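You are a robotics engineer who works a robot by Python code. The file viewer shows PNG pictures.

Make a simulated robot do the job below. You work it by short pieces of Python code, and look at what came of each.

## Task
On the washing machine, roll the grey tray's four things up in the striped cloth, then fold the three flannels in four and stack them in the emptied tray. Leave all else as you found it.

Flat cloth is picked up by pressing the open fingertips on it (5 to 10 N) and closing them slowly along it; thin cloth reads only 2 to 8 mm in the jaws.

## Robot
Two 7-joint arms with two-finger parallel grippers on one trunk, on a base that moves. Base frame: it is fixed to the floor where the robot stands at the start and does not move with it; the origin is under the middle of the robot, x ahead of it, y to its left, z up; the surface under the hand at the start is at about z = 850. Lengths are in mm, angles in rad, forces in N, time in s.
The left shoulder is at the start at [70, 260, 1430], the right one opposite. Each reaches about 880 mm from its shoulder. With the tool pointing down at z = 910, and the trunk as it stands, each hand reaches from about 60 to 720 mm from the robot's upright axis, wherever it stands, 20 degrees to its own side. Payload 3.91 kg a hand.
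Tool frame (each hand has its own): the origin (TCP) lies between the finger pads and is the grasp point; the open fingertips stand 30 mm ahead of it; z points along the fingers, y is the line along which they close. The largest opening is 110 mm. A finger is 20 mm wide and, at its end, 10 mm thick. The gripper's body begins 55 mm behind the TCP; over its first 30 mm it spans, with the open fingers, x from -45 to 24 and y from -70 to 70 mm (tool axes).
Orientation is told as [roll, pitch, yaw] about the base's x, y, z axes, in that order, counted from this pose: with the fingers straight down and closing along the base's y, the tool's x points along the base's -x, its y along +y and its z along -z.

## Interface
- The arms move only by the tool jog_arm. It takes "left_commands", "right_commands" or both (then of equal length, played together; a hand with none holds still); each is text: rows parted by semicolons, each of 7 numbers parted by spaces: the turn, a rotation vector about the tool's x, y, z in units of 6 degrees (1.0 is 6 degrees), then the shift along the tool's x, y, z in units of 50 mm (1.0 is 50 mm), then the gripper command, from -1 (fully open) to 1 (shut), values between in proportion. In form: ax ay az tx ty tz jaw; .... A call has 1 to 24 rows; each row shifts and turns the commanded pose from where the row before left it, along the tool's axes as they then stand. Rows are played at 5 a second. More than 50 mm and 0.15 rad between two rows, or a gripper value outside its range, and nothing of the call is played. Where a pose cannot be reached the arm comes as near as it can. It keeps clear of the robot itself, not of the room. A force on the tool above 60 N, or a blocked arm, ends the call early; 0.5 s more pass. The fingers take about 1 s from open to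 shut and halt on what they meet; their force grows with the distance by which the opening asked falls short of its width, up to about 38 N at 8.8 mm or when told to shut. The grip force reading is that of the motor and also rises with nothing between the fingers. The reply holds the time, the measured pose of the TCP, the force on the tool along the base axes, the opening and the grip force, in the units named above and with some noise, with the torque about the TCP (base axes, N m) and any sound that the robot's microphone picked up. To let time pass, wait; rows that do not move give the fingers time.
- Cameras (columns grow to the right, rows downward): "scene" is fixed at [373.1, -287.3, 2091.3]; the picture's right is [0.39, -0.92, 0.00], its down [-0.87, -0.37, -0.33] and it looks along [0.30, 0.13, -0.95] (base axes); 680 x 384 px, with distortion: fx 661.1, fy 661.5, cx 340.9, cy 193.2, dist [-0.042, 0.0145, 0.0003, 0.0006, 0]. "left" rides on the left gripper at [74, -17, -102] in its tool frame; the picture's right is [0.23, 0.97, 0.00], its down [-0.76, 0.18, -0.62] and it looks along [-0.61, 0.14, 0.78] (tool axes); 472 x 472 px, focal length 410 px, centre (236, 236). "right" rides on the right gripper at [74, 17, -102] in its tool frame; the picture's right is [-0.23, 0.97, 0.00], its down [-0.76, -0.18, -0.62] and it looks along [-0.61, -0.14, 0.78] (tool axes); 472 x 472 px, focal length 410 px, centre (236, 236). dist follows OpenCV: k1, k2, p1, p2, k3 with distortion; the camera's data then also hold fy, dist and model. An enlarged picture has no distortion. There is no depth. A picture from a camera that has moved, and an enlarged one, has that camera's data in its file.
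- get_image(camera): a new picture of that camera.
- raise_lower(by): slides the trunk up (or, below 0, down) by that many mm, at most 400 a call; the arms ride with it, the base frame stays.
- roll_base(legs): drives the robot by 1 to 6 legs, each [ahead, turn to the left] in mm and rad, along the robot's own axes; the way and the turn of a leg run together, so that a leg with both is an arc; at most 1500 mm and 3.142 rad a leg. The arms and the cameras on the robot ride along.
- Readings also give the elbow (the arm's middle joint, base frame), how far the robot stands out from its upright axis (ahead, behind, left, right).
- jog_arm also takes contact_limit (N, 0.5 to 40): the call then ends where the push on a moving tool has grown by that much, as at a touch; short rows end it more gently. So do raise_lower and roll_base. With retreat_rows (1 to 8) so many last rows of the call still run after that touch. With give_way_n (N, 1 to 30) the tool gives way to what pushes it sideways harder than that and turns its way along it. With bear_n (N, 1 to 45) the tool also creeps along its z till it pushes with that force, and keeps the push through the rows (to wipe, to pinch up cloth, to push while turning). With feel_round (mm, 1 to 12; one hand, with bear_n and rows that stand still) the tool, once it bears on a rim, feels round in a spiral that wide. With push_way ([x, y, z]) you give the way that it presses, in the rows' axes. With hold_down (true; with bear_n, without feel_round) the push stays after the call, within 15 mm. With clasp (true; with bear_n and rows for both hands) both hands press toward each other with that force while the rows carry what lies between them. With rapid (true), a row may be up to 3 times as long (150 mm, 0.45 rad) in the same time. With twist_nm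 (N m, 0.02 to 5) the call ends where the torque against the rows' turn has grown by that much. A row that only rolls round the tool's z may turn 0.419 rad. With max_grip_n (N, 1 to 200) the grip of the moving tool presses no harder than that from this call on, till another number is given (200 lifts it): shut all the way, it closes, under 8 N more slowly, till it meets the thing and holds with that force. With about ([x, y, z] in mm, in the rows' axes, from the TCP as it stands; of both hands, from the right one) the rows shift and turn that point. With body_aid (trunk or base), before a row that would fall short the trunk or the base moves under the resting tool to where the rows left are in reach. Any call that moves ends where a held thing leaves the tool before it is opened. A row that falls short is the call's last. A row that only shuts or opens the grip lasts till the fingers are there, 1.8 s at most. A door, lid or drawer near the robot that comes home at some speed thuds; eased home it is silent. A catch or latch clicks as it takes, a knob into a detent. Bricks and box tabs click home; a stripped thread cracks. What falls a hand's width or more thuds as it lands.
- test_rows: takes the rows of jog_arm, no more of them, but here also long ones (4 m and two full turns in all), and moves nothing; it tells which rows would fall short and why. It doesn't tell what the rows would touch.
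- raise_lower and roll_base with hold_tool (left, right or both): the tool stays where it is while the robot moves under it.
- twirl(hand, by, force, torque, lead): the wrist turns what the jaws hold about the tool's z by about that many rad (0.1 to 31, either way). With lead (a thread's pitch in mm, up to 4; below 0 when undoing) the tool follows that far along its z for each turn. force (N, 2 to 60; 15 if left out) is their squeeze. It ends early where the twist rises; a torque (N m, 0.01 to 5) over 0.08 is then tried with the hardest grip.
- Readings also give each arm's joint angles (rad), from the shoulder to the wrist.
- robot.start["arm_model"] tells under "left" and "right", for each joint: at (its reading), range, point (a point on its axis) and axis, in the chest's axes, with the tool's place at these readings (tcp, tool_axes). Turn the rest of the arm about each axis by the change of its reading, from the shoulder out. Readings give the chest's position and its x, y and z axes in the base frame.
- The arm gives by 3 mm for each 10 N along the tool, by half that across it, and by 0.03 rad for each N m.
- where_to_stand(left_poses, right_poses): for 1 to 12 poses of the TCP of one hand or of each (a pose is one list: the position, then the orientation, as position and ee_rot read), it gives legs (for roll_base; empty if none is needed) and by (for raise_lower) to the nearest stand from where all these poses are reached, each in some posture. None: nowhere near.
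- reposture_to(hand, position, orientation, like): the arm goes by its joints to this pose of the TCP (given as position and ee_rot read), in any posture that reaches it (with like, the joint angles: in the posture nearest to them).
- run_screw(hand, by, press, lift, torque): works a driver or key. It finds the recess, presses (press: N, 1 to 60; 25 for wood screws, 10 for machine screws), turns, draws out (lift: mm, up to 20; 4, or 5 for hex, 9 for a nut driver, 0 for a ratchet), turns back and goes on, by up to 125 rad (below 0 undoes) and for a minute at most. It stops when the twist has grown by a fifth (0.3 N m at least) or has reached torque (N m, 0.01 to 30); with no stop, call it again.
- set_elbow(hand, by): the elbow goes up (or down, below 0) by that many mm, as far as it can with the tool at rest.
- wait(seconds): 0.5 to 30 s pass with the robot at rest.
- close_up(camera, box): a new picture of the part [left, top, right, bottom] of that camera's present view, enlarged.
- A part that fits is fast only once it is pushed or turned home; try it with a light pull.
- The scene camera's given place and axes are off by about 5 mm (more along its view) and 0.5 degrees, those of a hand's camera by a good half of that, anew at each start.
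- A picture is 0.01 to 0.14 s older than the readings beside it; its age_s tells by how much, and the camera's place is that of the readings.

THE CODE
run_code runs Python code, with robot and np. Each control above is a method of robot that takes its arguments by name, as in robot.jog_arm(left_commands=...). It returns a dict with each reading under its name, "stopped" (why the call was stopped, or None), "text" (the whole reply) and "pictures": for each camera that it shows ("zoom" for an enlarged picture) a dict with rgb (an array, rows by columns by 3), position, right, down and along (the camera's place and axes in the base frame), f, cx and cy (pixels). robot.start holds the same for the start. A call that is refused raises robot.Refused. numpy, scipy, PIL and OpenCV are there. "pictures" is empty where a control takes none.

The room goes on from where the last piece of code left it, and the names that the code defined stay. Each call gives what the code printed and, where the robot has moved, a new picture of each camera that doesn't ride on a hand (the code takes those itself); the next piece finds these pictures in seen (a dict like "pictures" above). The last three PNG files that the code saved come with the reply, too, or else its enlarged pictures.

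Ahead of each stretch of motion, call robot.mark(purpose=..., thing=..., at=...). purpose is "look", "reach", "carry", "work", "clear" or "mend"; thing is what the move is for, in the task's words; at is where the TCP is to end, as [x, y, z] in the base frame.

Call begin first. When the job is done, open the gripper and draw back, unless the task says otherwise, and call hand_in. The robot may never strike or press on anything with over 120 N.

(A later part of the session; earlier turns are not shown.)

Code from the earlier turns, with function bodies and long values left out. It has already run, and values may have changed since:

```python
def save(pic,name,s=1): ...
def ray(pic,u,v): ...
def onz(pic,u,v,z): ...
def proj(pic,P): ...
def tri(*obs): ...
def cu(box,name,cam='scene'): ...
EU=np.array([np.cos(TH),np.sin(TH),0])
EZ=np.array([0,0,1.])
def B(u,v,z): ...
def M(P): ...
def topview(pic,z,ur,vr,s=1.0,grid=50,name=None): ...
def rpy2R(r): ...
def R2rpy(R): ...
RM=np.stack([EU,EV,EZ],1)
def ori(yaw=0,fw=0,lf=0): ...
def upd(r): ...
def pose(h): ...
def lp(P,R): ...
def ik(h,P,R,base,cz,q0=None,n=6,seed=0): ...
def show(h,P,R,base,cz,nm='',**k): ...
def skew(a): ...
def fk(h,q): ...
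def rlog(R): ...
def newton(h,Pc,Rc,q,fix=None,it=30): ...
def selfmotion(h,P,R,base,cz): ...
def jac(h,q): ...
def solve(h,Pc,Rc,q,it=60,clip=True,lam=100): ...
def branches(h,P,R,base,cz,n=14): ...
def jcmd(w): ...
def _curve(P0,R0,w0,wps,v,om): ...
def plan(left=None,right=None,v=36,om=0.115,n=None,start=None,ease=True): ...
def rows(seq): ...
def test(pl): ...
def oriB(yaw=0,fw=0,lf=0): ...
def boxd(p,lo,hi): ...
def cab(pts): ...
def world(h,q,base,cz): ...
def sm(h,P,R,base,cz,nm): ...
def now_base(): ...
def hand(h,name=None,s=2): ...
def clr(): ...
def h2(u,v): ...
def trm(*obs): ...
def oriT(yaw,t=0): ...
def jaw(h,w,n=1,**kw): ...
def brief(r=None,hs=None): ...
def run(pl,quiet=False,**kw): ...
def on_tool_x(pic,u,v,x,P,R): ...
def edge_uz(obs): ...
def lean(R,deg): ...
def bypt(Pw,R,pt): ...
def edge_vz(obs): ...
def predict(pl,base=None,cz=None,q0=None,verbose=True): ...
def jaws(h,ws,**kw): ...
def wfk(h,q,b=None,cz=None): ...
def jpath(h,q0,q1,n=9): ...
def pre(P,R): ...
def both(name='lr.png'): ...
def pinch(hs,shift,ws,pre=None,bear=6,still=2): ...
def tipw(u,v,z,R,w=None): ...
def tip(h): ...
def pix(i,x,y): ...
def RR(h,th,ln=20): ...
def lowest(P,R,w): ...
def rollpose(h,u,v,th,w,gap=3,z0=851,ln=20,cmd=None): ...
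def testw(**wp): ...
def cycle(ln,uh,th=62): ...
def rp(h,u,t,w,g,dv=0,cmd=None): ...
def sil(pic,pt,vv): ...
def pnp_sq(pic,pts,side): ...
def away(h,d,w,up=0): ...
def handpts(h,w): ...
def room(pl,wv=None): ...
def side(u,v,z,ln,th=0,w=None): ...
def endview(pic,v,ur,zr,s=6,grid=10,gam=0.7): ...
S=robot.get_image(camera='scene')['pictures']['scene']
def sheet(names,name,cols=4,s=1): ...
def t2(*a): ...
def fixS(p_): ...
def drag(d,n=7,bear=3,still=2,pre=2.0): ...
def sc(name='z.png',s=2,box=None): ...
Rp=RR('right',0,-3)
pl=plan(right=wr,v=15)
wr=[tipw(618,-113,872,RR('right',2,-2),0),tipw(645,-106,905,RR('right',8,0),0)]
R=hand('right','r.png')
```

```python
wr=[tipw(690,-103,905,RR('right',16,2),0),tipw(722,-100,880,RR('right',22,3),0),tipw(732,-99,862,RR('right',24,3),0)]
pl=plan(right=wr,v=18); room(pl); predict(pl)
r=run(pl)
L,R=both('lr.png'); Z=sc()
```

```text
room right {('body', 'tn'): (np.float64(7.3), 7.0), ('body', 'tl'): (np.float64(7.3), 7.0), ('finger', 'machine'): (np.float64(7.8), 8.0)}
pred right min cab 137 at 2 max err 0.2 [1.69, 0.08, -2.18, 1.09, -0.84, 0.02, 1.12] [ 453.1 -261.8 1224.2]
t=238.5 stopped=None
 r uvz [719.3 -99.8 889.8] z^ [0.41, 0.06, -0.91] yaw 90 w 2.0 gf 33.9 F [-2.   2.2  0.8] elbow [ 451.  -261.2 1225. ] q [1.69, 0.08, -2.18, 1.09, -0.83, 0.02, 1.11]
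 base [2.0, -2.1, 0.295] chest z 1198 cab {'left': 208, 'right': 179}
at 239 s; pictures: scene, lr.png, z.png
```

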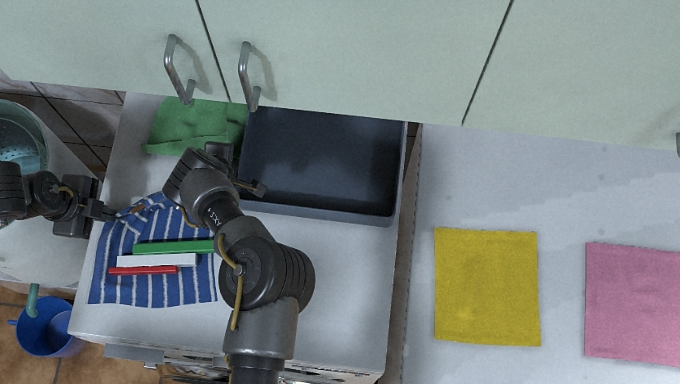

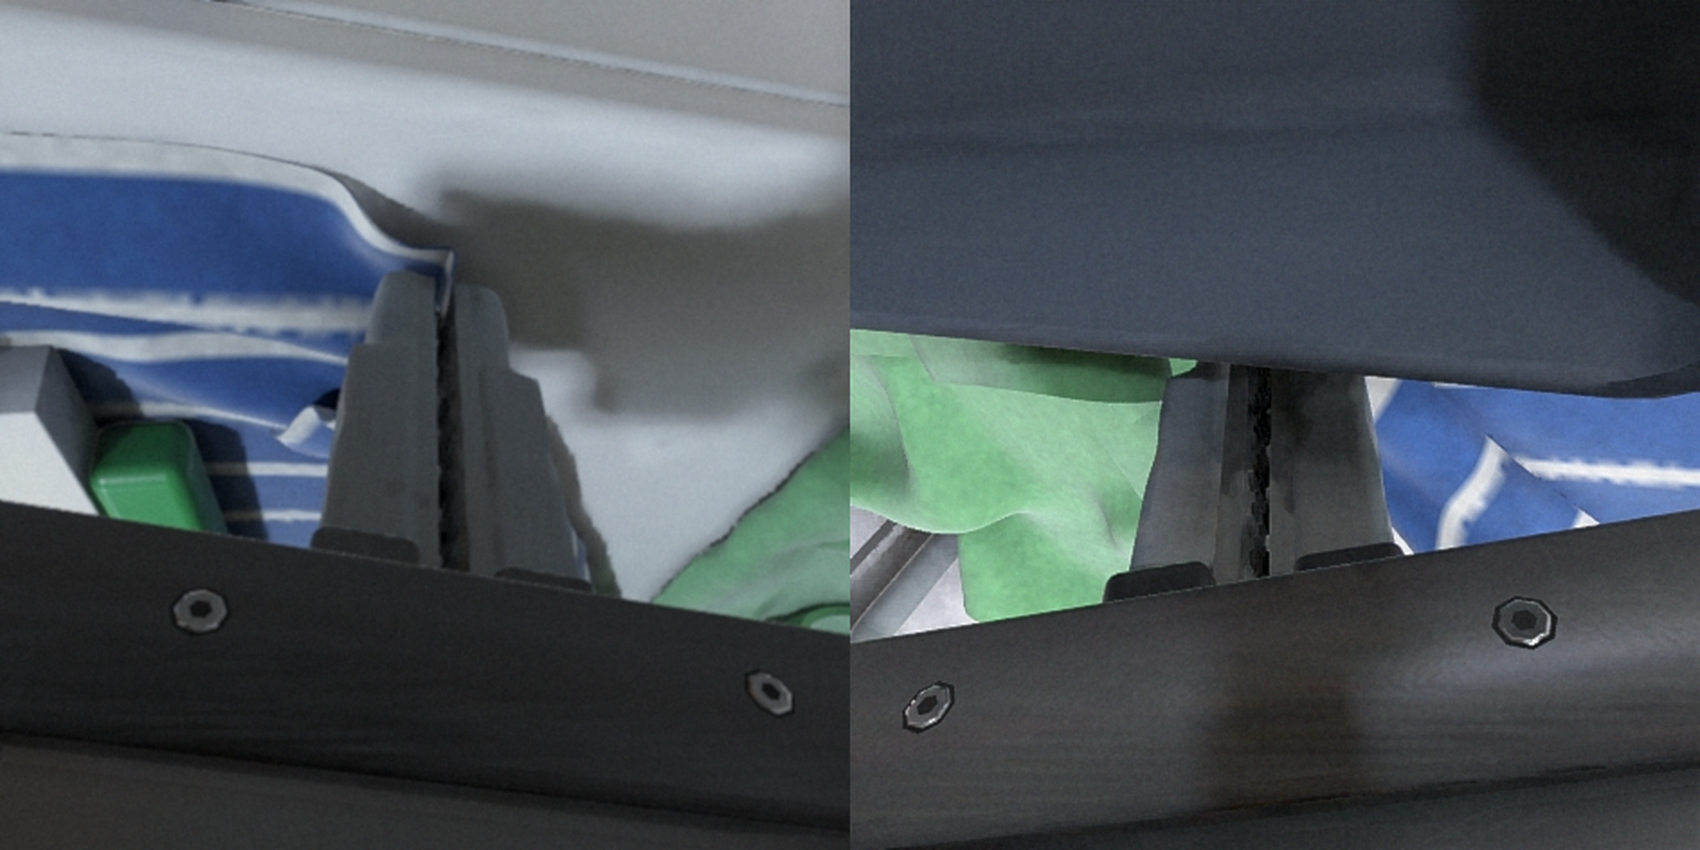

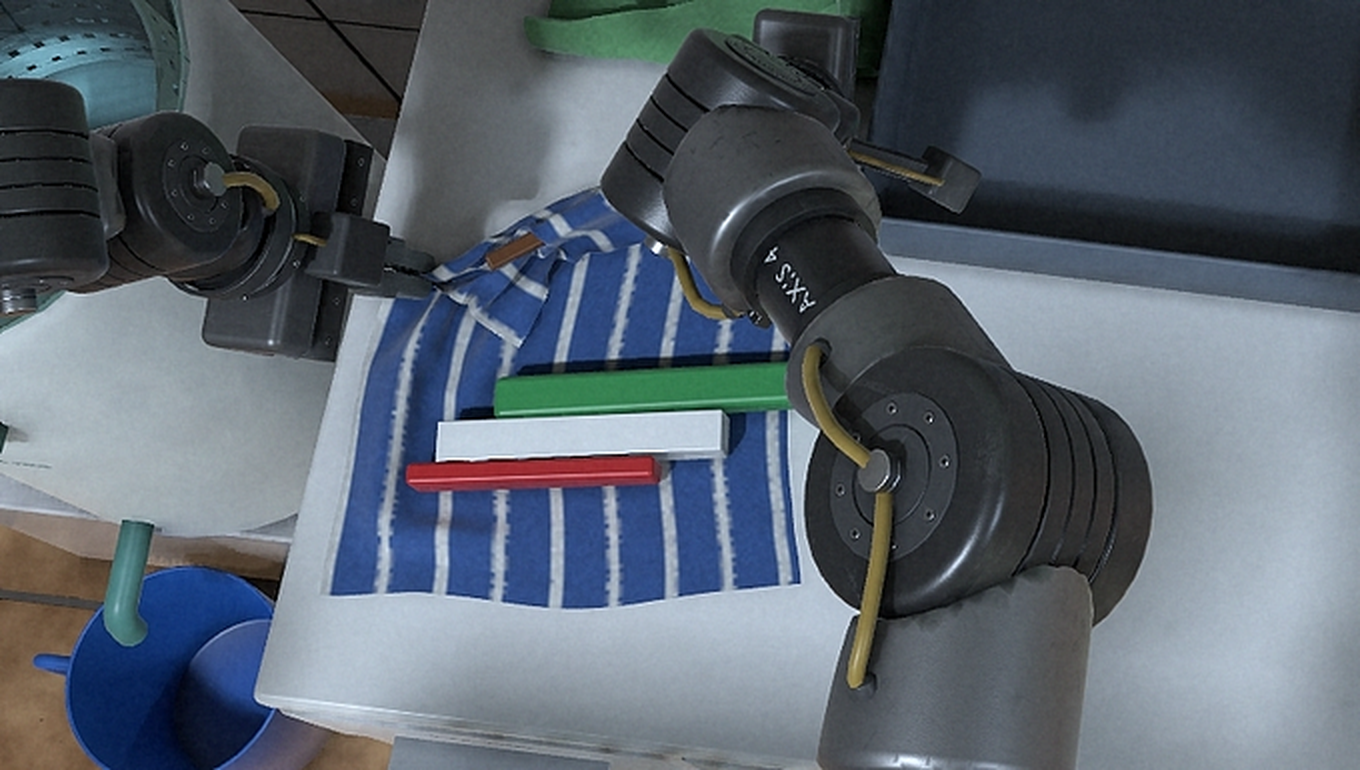

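```python
z2=cu([280,190,472,320],'z2.png','right'); save(z2,'z2.png',2)
wr=[tipw(728,-98,866,RR('right',23,3),18),tipw(712,-95,910,RR('right',16,6),30),tipw(670,-85,950,RR('right',6,18),40)]
robot.mark(purpose='mend',thing='comb',at=wr[-1][0].tolist())
pl=plan(right=wr,v=22); room(pl); predict(pl)
r=run(pl)
R=hand('right','r.png')
p=proj(S,np.array([B(650,0,860)]))[0]
z3=sc('z3.png',2,[int(p[0]-72),int(p[1]-41),int(p[0]+72),int(p[1]+41)])
```

```text
room right {('finger', 'machine'): (np.float64(8.2), 0.0), ('body', 'tn'): (np.float64(7.9), 0.0), ('body', 'tl'): (np.float64(7.9), 0.0)}
pred right min cab 98 at 7 max err 0.2 [1.81, 0.23, -2.02, 1.18, -0.94, 0.44, 1.09] [ 442.3 -314.4 1274.9]
t=240.3 stopped=None
 r uvz [667.9 -94.8 979.2] z^ [0.1, 0.3, -0.95] yaw 90 w 40.2 gf 0.0 F [-0.   0.2  0.3] elbow [ 440.6 -311.3 1277. ] q [1.82, 0.22, -2.03, 1.17, -0.94, 0.45, 1.09]
 base [2.1, -2.1, 0.295] chest z 1198 cab {'left': 208, 'right': 96}
at 240 s; pictures: scene, z2.png, r.png, z3.png
```

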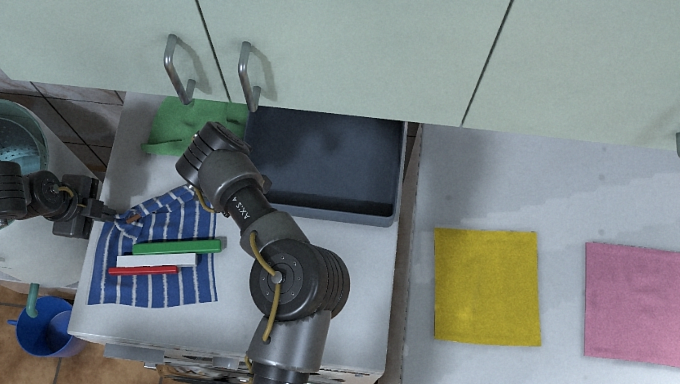

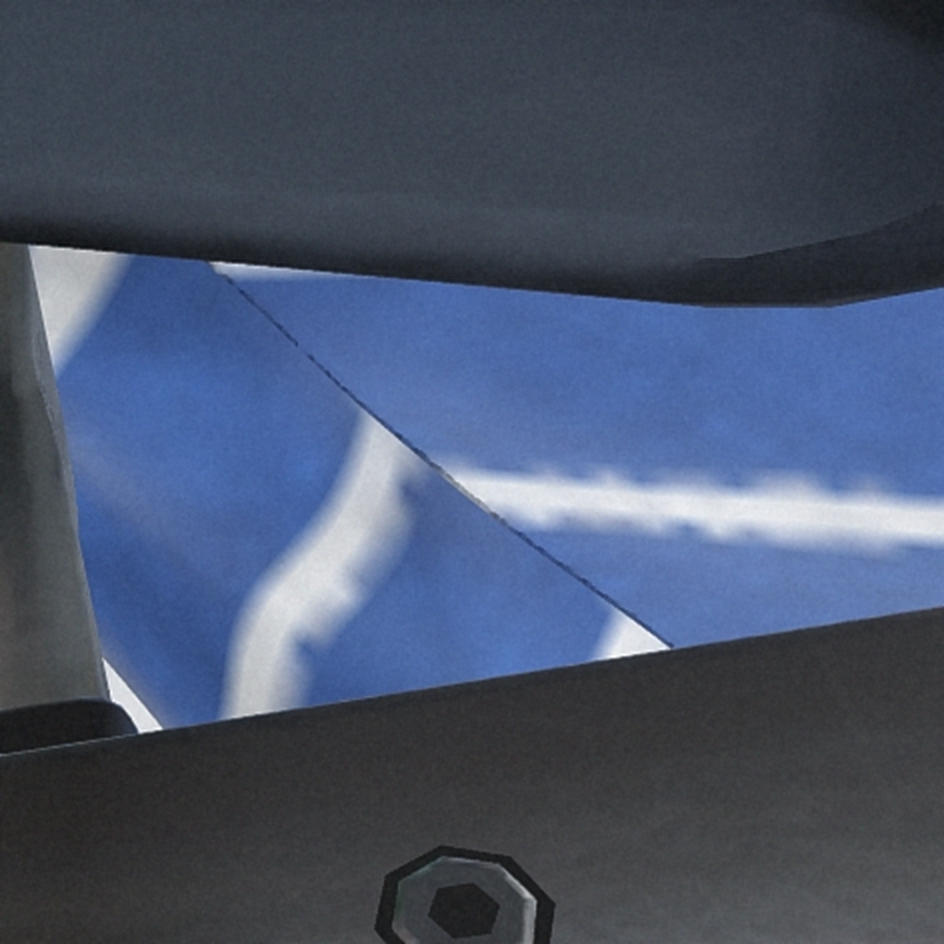

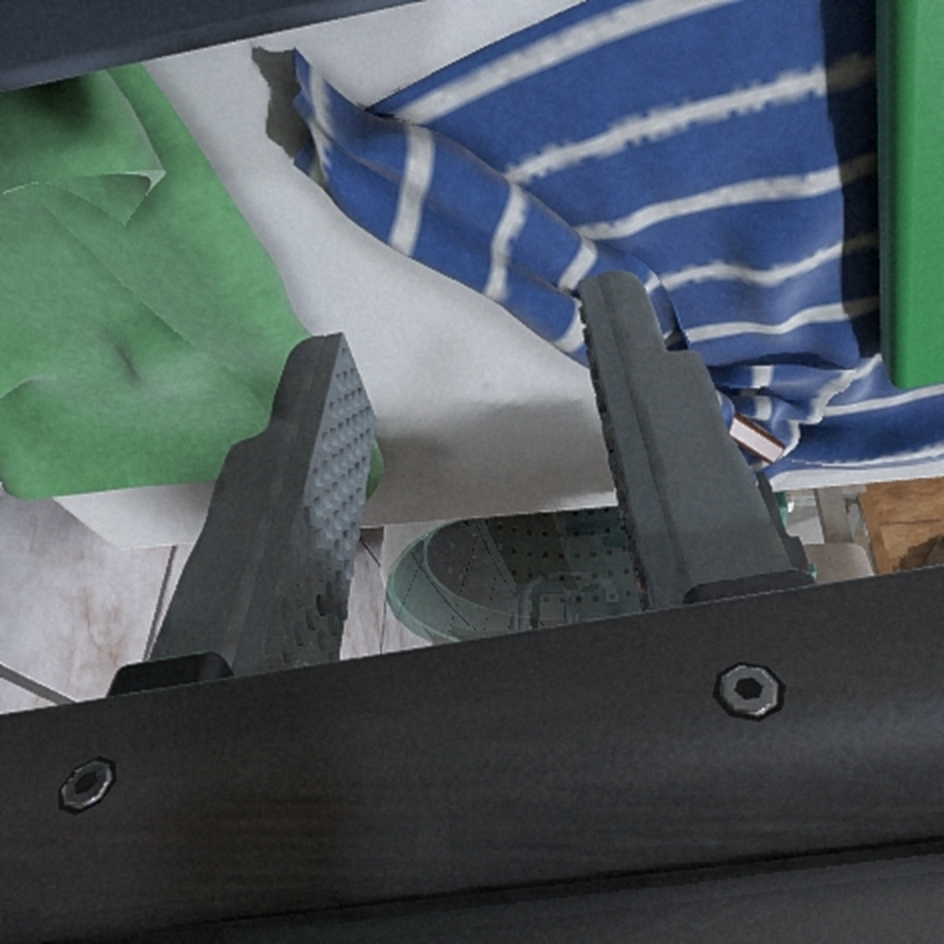

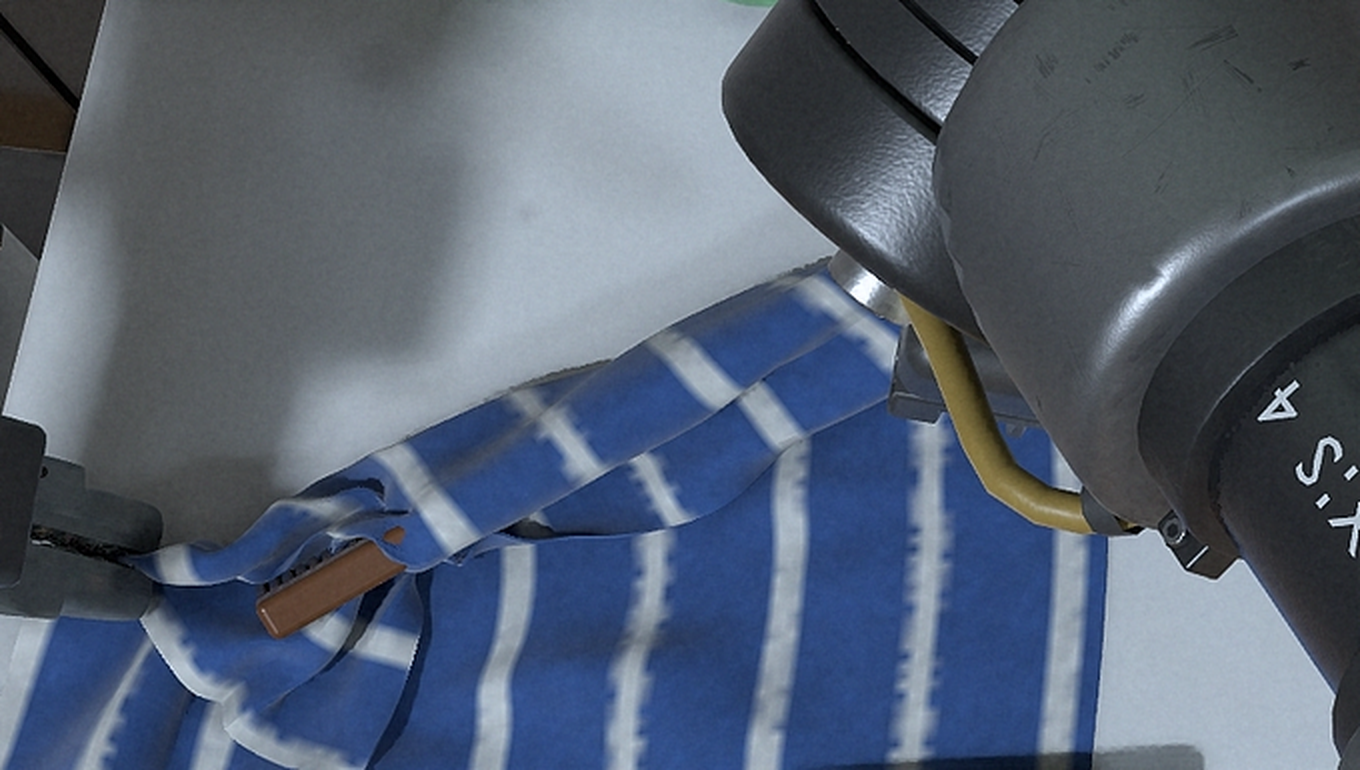

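```python
z2=cu([120,10,260,150],'z2.png','right'); save(z2,'z2.png',2)
Z=sc(); topview(Z,855,(420,790),(-170,170),3,50,'tv2.png')
topview(R,855,(560,780),(-160,140),3.5,20,'tv.png')
```

```text
at 240 s; pictures: z.png, tv2.png, tv.png
```

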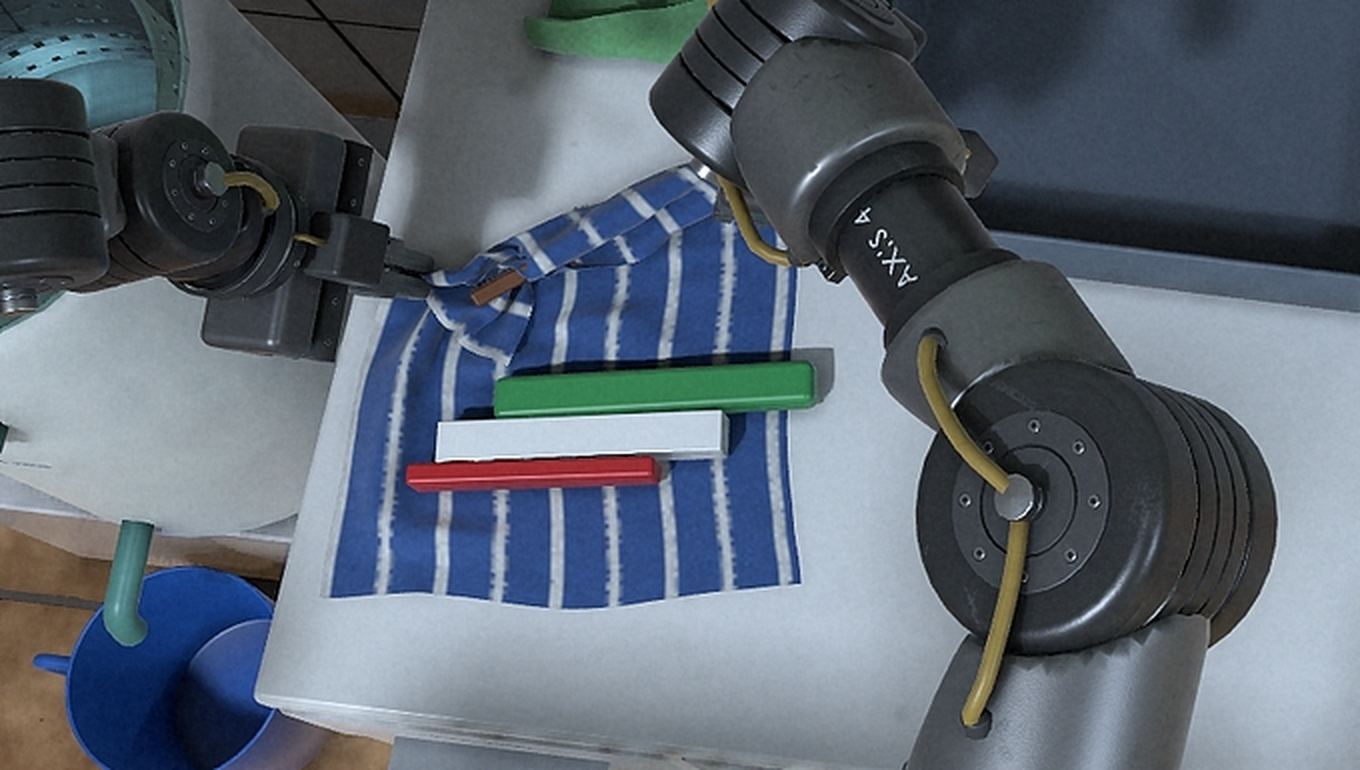

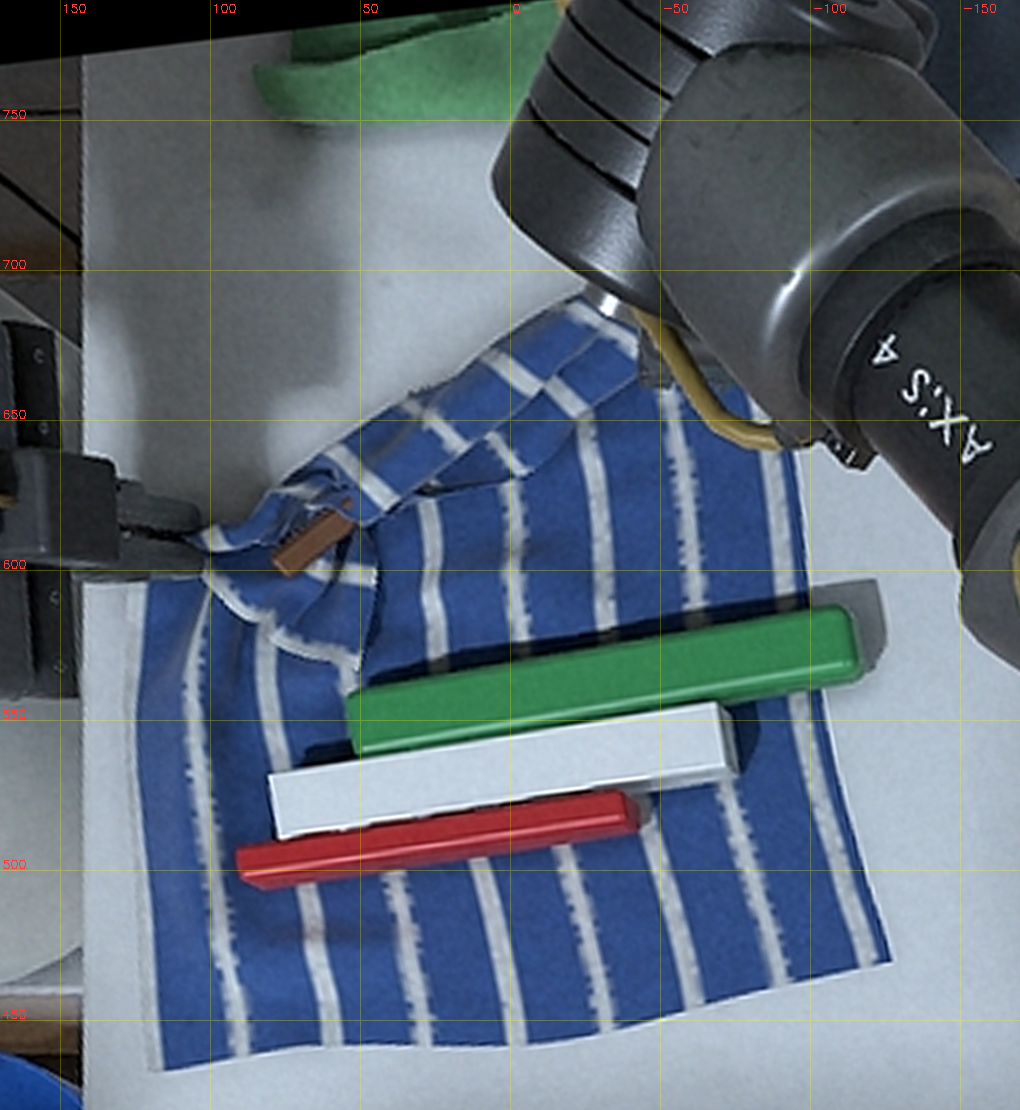

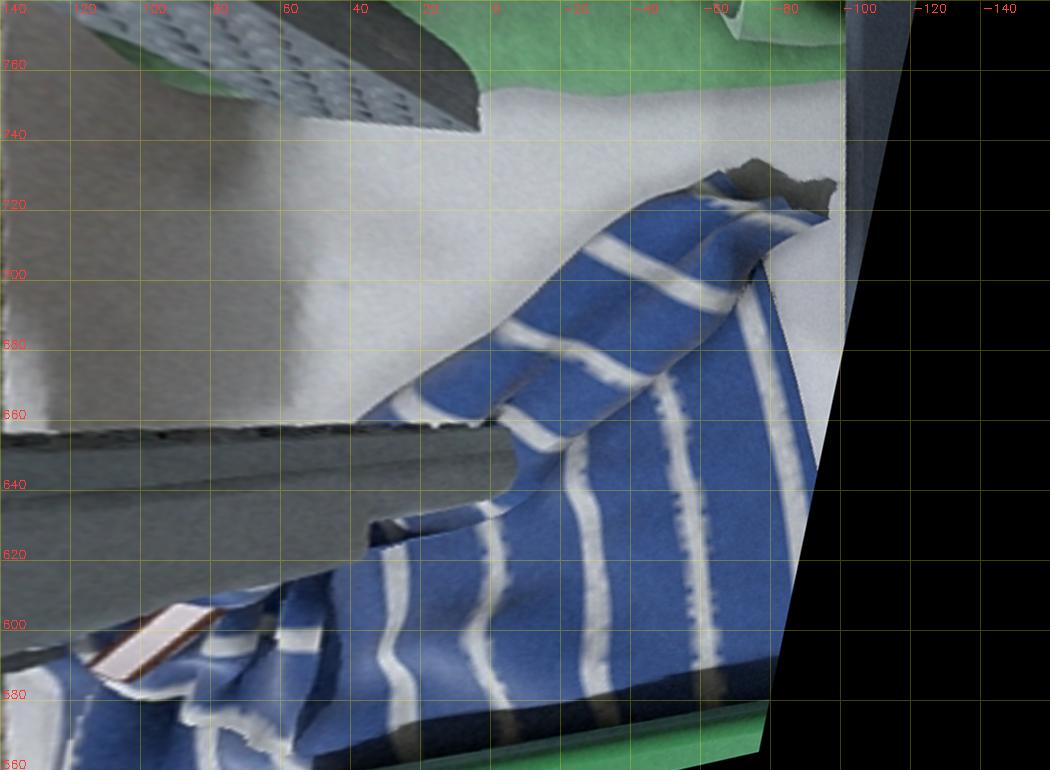

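```python
ACT=['left']
wl=[tipw(607,109,869,RR('left',9,15),16),tipw(602,106,895,RR('left',5,15),26),tipw(590,92,912,RR('left',0,15),30)]
robot.mark(purpose='mend',thing='striped cloth',at=wl[-1][0].tolist())
r=run(plan(left=wl,v=15))
L=hand('left','l.png')
p=proj(S,np.array([B(605,60,860)]))[0]
z3=sc('z3.png',2,[int(p[0]-57),int(p[1]-32),int(p[0]+57),int(p[1]+32)])
```

```text
t=241.9 stopped=None
 l uvz [589.6 100.2 941.2] z^ [0.0, -0.26, -0.96] yaw -90 w 29.2 gf 0.1 F [ 0.4 -0.4  0.3] elbow [ 429.5  334.5 1285. ] q [1.85, 0.26, -2.13, 1.48, -0.84, 0.39, 1.31]
 base [2.1, -2.1, 0.295] chest z 1198 cab {'left': 158, 'right': 96}
at 242 s; pictures: scene, l.png, z3.png
```

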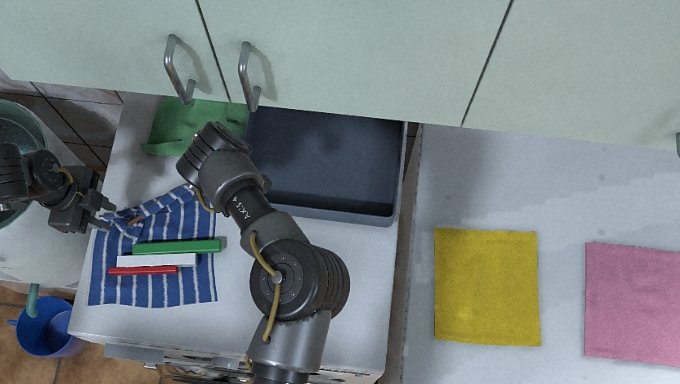

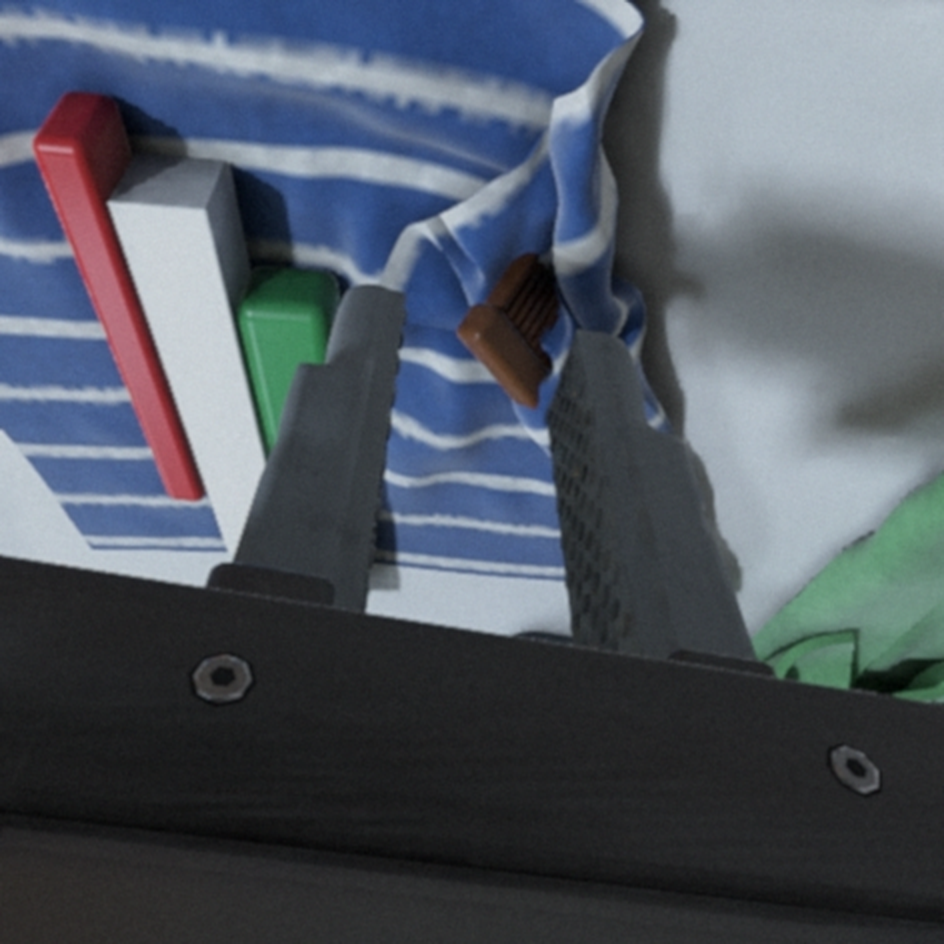

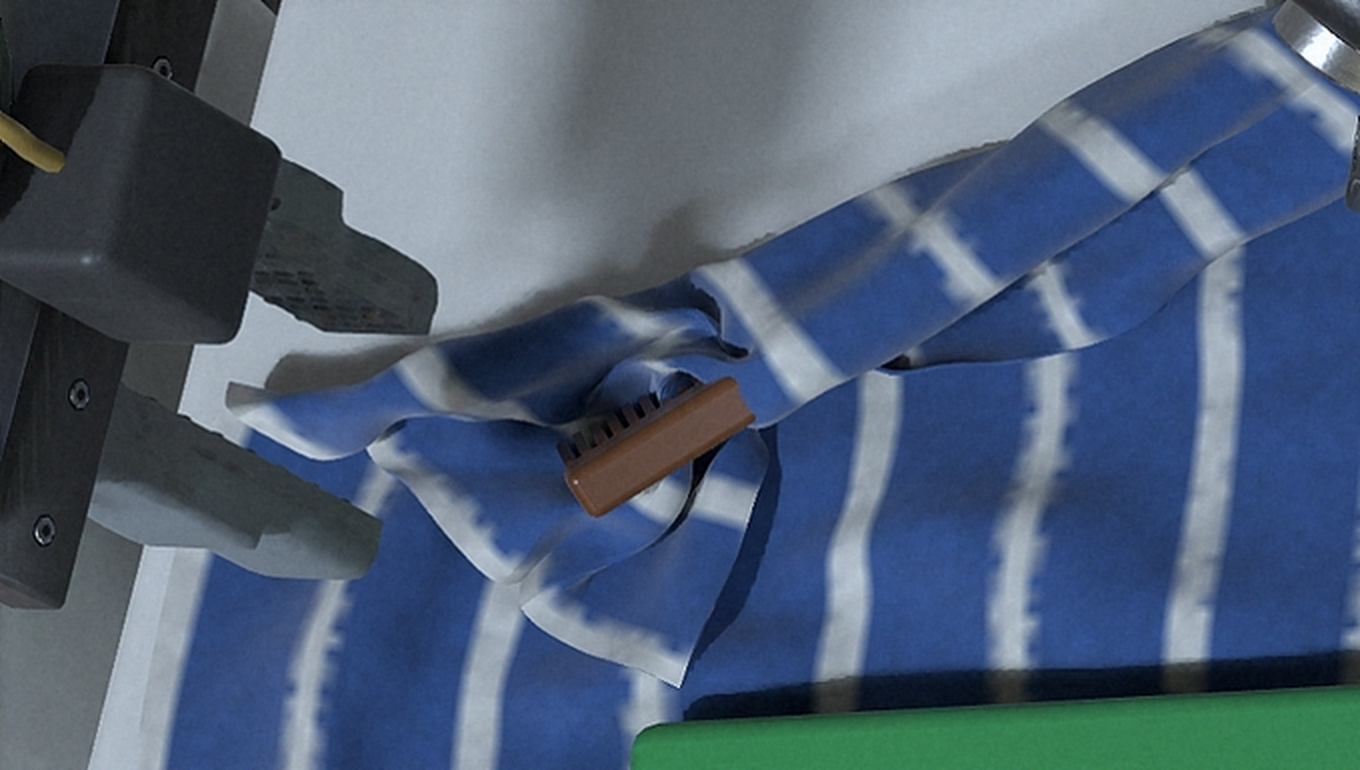

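```python
print('ridge L', t2((z3,527,603),(L,415,228)))
print('ridge base', t2((z3,510,580),(L,447,222)))
print('comb end', t2((z3,597,512),(L,463,335)), t2((z3,570,478),(L,485,310)))
print('comb pierce', t2((z3,752,420),(L,530,403)))
print('edge', t2((z3,372,455),(L,552,135)))
print('corner', M(onz(z3,*h2(680,685),853)),'ridge far',M(onz(z3,*h2(690,500),865)), 'green', M(onz(z3,*h2(640,735),870)))
z2=cu([170,60,330,220],'z2.png','left'); save(z2,'z2.png',2)
topview(z3,858,(540,660),(0,140),7,10,'tv2.png')
```

```text
ridge L (array([576.1,  75. , 860.5]), array([0.1, 0.1]))
ridge base (array([581.5,  78.7, 860. ]), array([1.8, 1.8]))
comb end (array([590.2,  60.9, 877.3]), array([1.8, 1.8])) (array([594.9,  67.5, 874.8]), array([0.8, 0.8]))
comb pierce (array([610.9,  40.4, 875.5]), array([3.7, 3.7]))
edge (array([599. , 106. , 860.6]), array([1.3, 1.3]))
corner [567.1  49.7 853. ] ridge far [595.3  50.7 865. ] green [554.3  48.4 870. ]
at 242 s; pictures: z2.png, tv2.png
```

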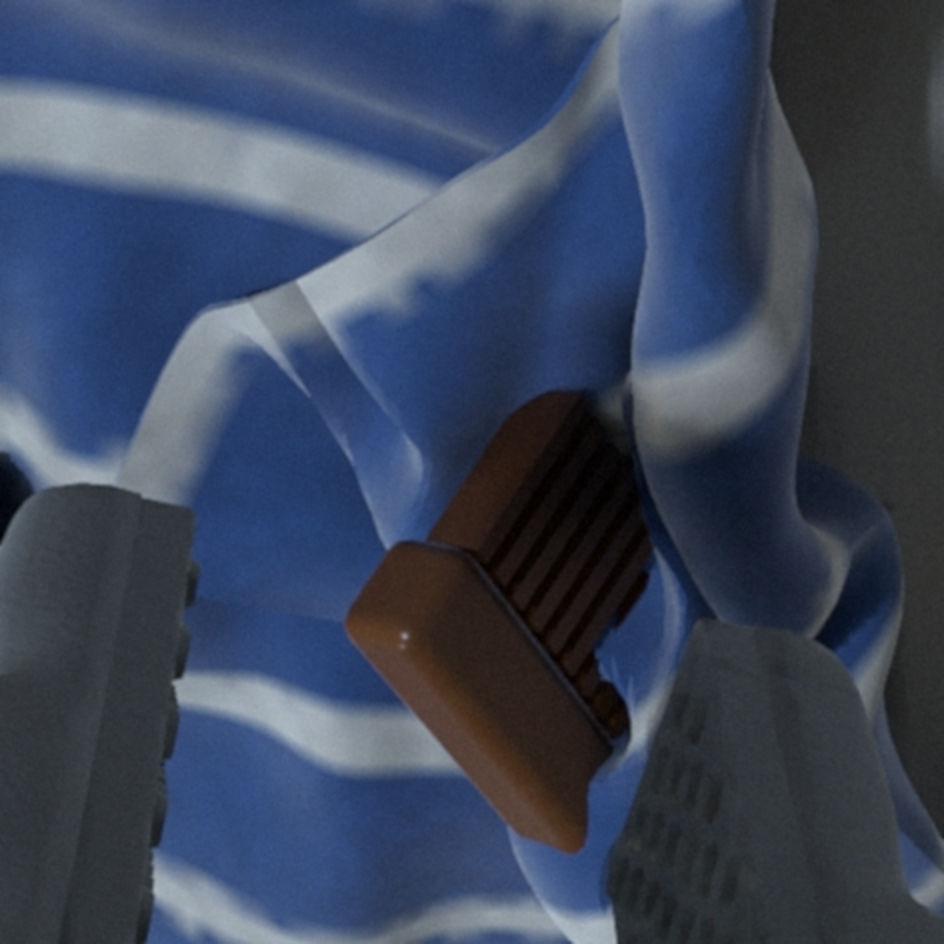

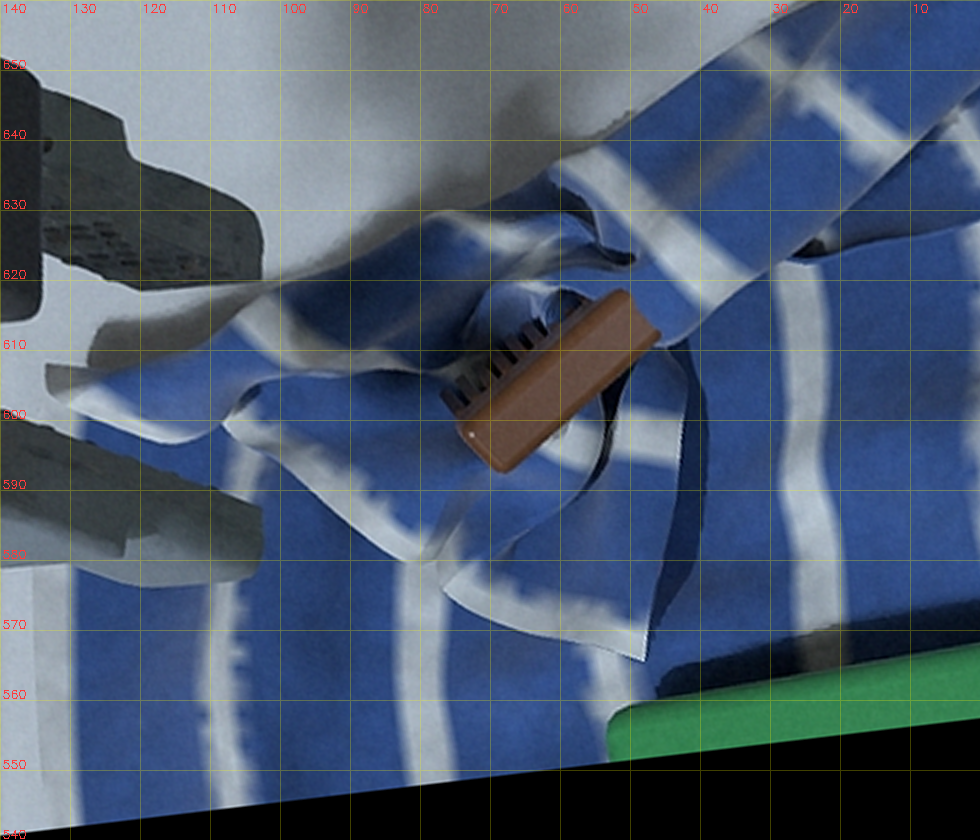

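```python
ACT=['left','right']
cd=np.array([-0.63,0.777]); Rc=oriT(-51,12)
print(M(Rc[:,1]*1),np.round(Rc.T@EZ,2), np.round(RM.T@Rc,2))
cu_,cv_=597.5,60
wl=[tipw(594,74,905,oriT(-68,13),24),tipw(cu_,cv_,888,Rc,20)]
wr=[tipw(692,-70,905,RR('right',6,16),12),tipw(700,-60,868,RR('right',6,14),4)]
pl=plan(left=wl,right=wr,v=18); room(pl); predict(pl); test(pl)
```

```text
[0.8 0.6 0. ] [-0.2  0.  -1. ] [[-0.6  0.8  0.1]
 [ 0.8  0.6 -0.2]
 [-0.2  0.  -1. ]]
room left {}
room right {}
pred left min cab 158 at 2 max err 0.2 [1.77, 0.16, -2.02, 1.47, -0.97, 0.15, 2.02] [ 440.9  297.1 1258.3]
pred right min cab 97 at 0 max err 0.3 [1.66, 0.01, -2.16, 0.83, -0.88, 0.51, 1.02] [ 452.8 -236.3 1214.6]
TEST (8 rows): every row is in reach
at 242 s; pictures: scene
```

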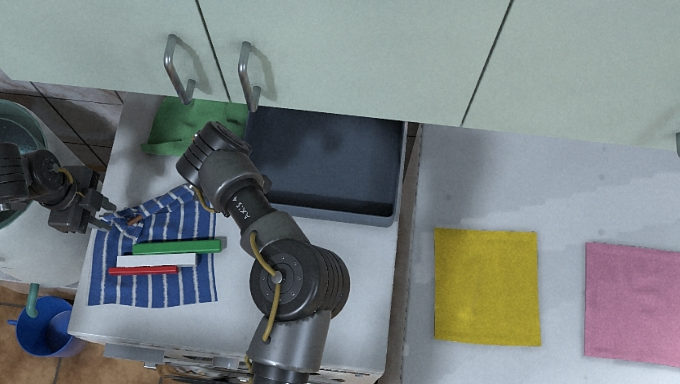

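```python
robot.mark(purpose='mend',thing='comb',at=wl[-1][0].tolist())
L0_=L
r=run(pl)
L,R=both('lr.png')
z3=sc('z3.png',2,[int(p[0]-57),int(p[1]-32),int(p[0]+57),int(p[1]+32)])
```

```text
t=243.8 stopped=None
 l uvz [594.4  64.2 917. ] z^ [0.13, -0.16, -0.98] yaw -51 w 20.3 gf 0.1 F [ 0.5 -0.1  0.1] elbow [ 440.3  296.9 1257. ] q [1.76, 0.16, -2.02, 1.46, -0.98, 0.15, 2.01]
 r uvz [696.9 -67.5 896.5] z^ [0.1, 0.25, -0.96] yaw 90 w 4.7 gf 0.0 F [-0.2  0.2  0.2] elbow [ 451.3 -235.2 1212. ] q [1.65, 0.01, -2.15, 0.82, -0.89, 0.51, 1.0]
 base [2.0, -2.1, 0.295] chest z 1198 cab {'left': 172, 'right': 163}
at 244 s; pictures: scene, lr.png, z3.png
```

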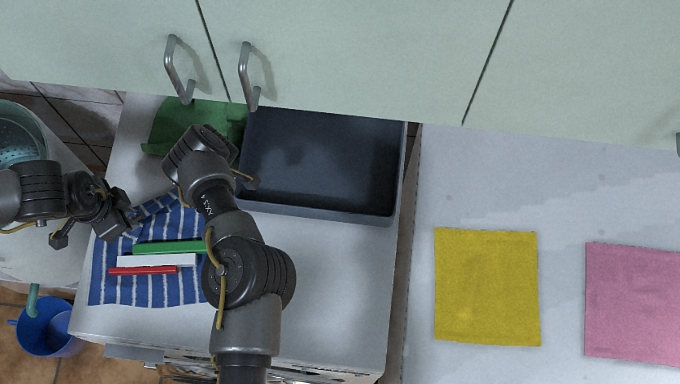

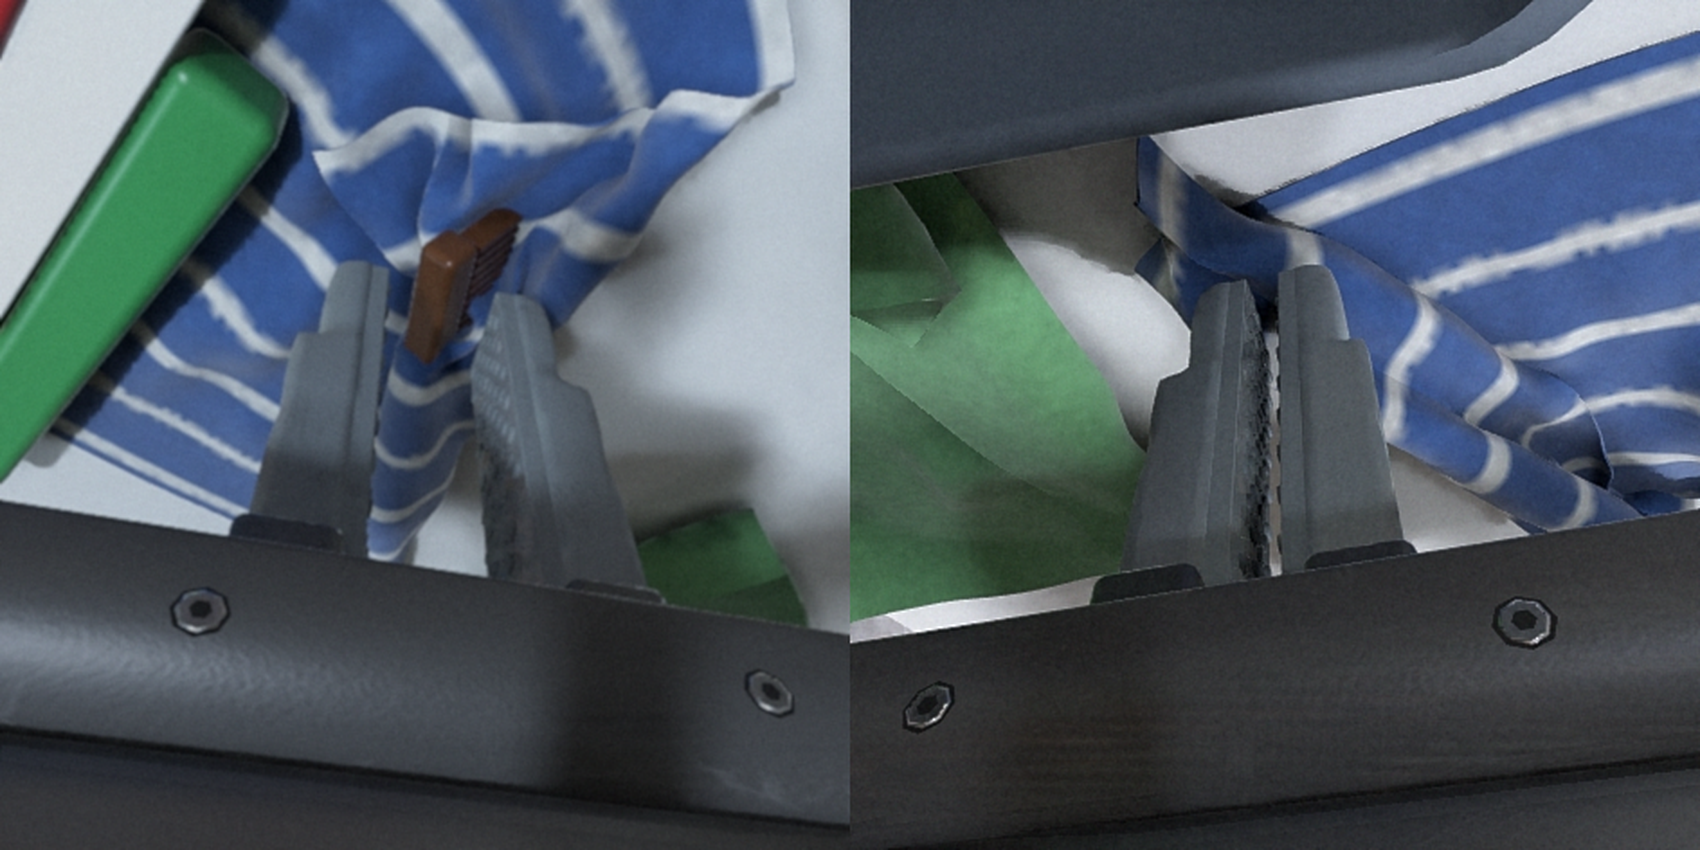

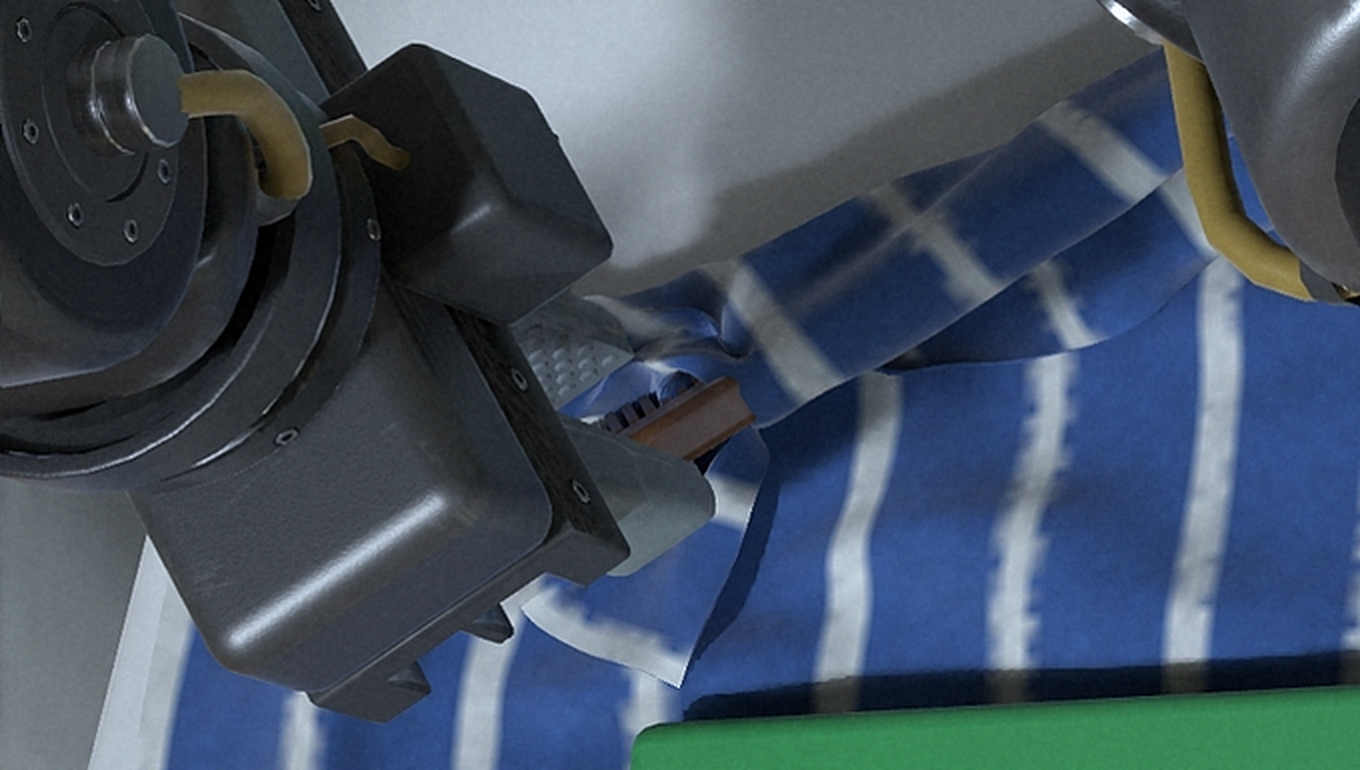

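```python
for a,b in (((461,333),(421,256)),((487,308),(449,234)),((531,404),(426,360)),((530,255),(505,210)),((415,228),(412,110))):
    print(trm((L0_,*h2(*a)),(L,*pix(0,*b))))
print(tip('left'),tip('right'))
```

```text
(array([591.3,  62.7, 879.4]), array([0.3, 0.3]))
(array([596. ,  65.9, 871.3]), array([0.9, 0.9]))
(array([612.9,  47.3, 883.1]), array([0.1, 0.1]))
(array([604. ,  75. , 860.4]), array([0.6, 0.6]))
(array([576.1,  70.7, 854.3]), array([0.5, 0.5]))
[598.3  59.3 887.7] [699.9 -60.1 867.6]
at 244 s; pictures: none, as the robot has not moved
```

```python
Rc=oriT(-47,12)
wl=[tipw(599.5,61.5,868,Rc,22)]
wr=[tipw(700,-59,857,RR('right',4,13),4)]
r=run(plan(left=wl,right=wr,v=12),quiet=True)
j=jcmd(4); r=upd(robot.jog_arm(right_commands='; '.join(['0 0 0 0 0 0.04 %.4f'%j]+['0 0 0 0 0 0 %.4f'%j]*2),bear_n=5,hold_down=True)); print(r['stopped'])
r=jaw('left',0,max_grip_n=20); brief(r)
L,R=both('lr.png')
```

```text
None
t=247.4 stopped=None
 l uvz [594.   66.1 898.3] z^ [0.14, -0.15, -0.98] yaw -47 w 8.2 gf 26.1 F [-0.1 -0.2  0.4] elbow [ 441.4  293.5 1247. ] q [1.74, 0.15, -2.05, 1.46, -0.95, 0.12, 2.08]
 r uvz [698.1 -65.  883.6] z^ [0.07, 0.22, -0.97] yaw 90 w 3.9 gf 0.0 F [0.2 0.3 4.5] elbow [ 448.7 -208.4 1197. ] q [1.62, -0.06, -2.22, 0.68, -0.91, 0.61, 0.98]
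 base [2.0, -2.1, 0.295] chest z 1195 cab {'left': 187, 'right': 175}
at 247 s; pictures: scene, lr.png
```

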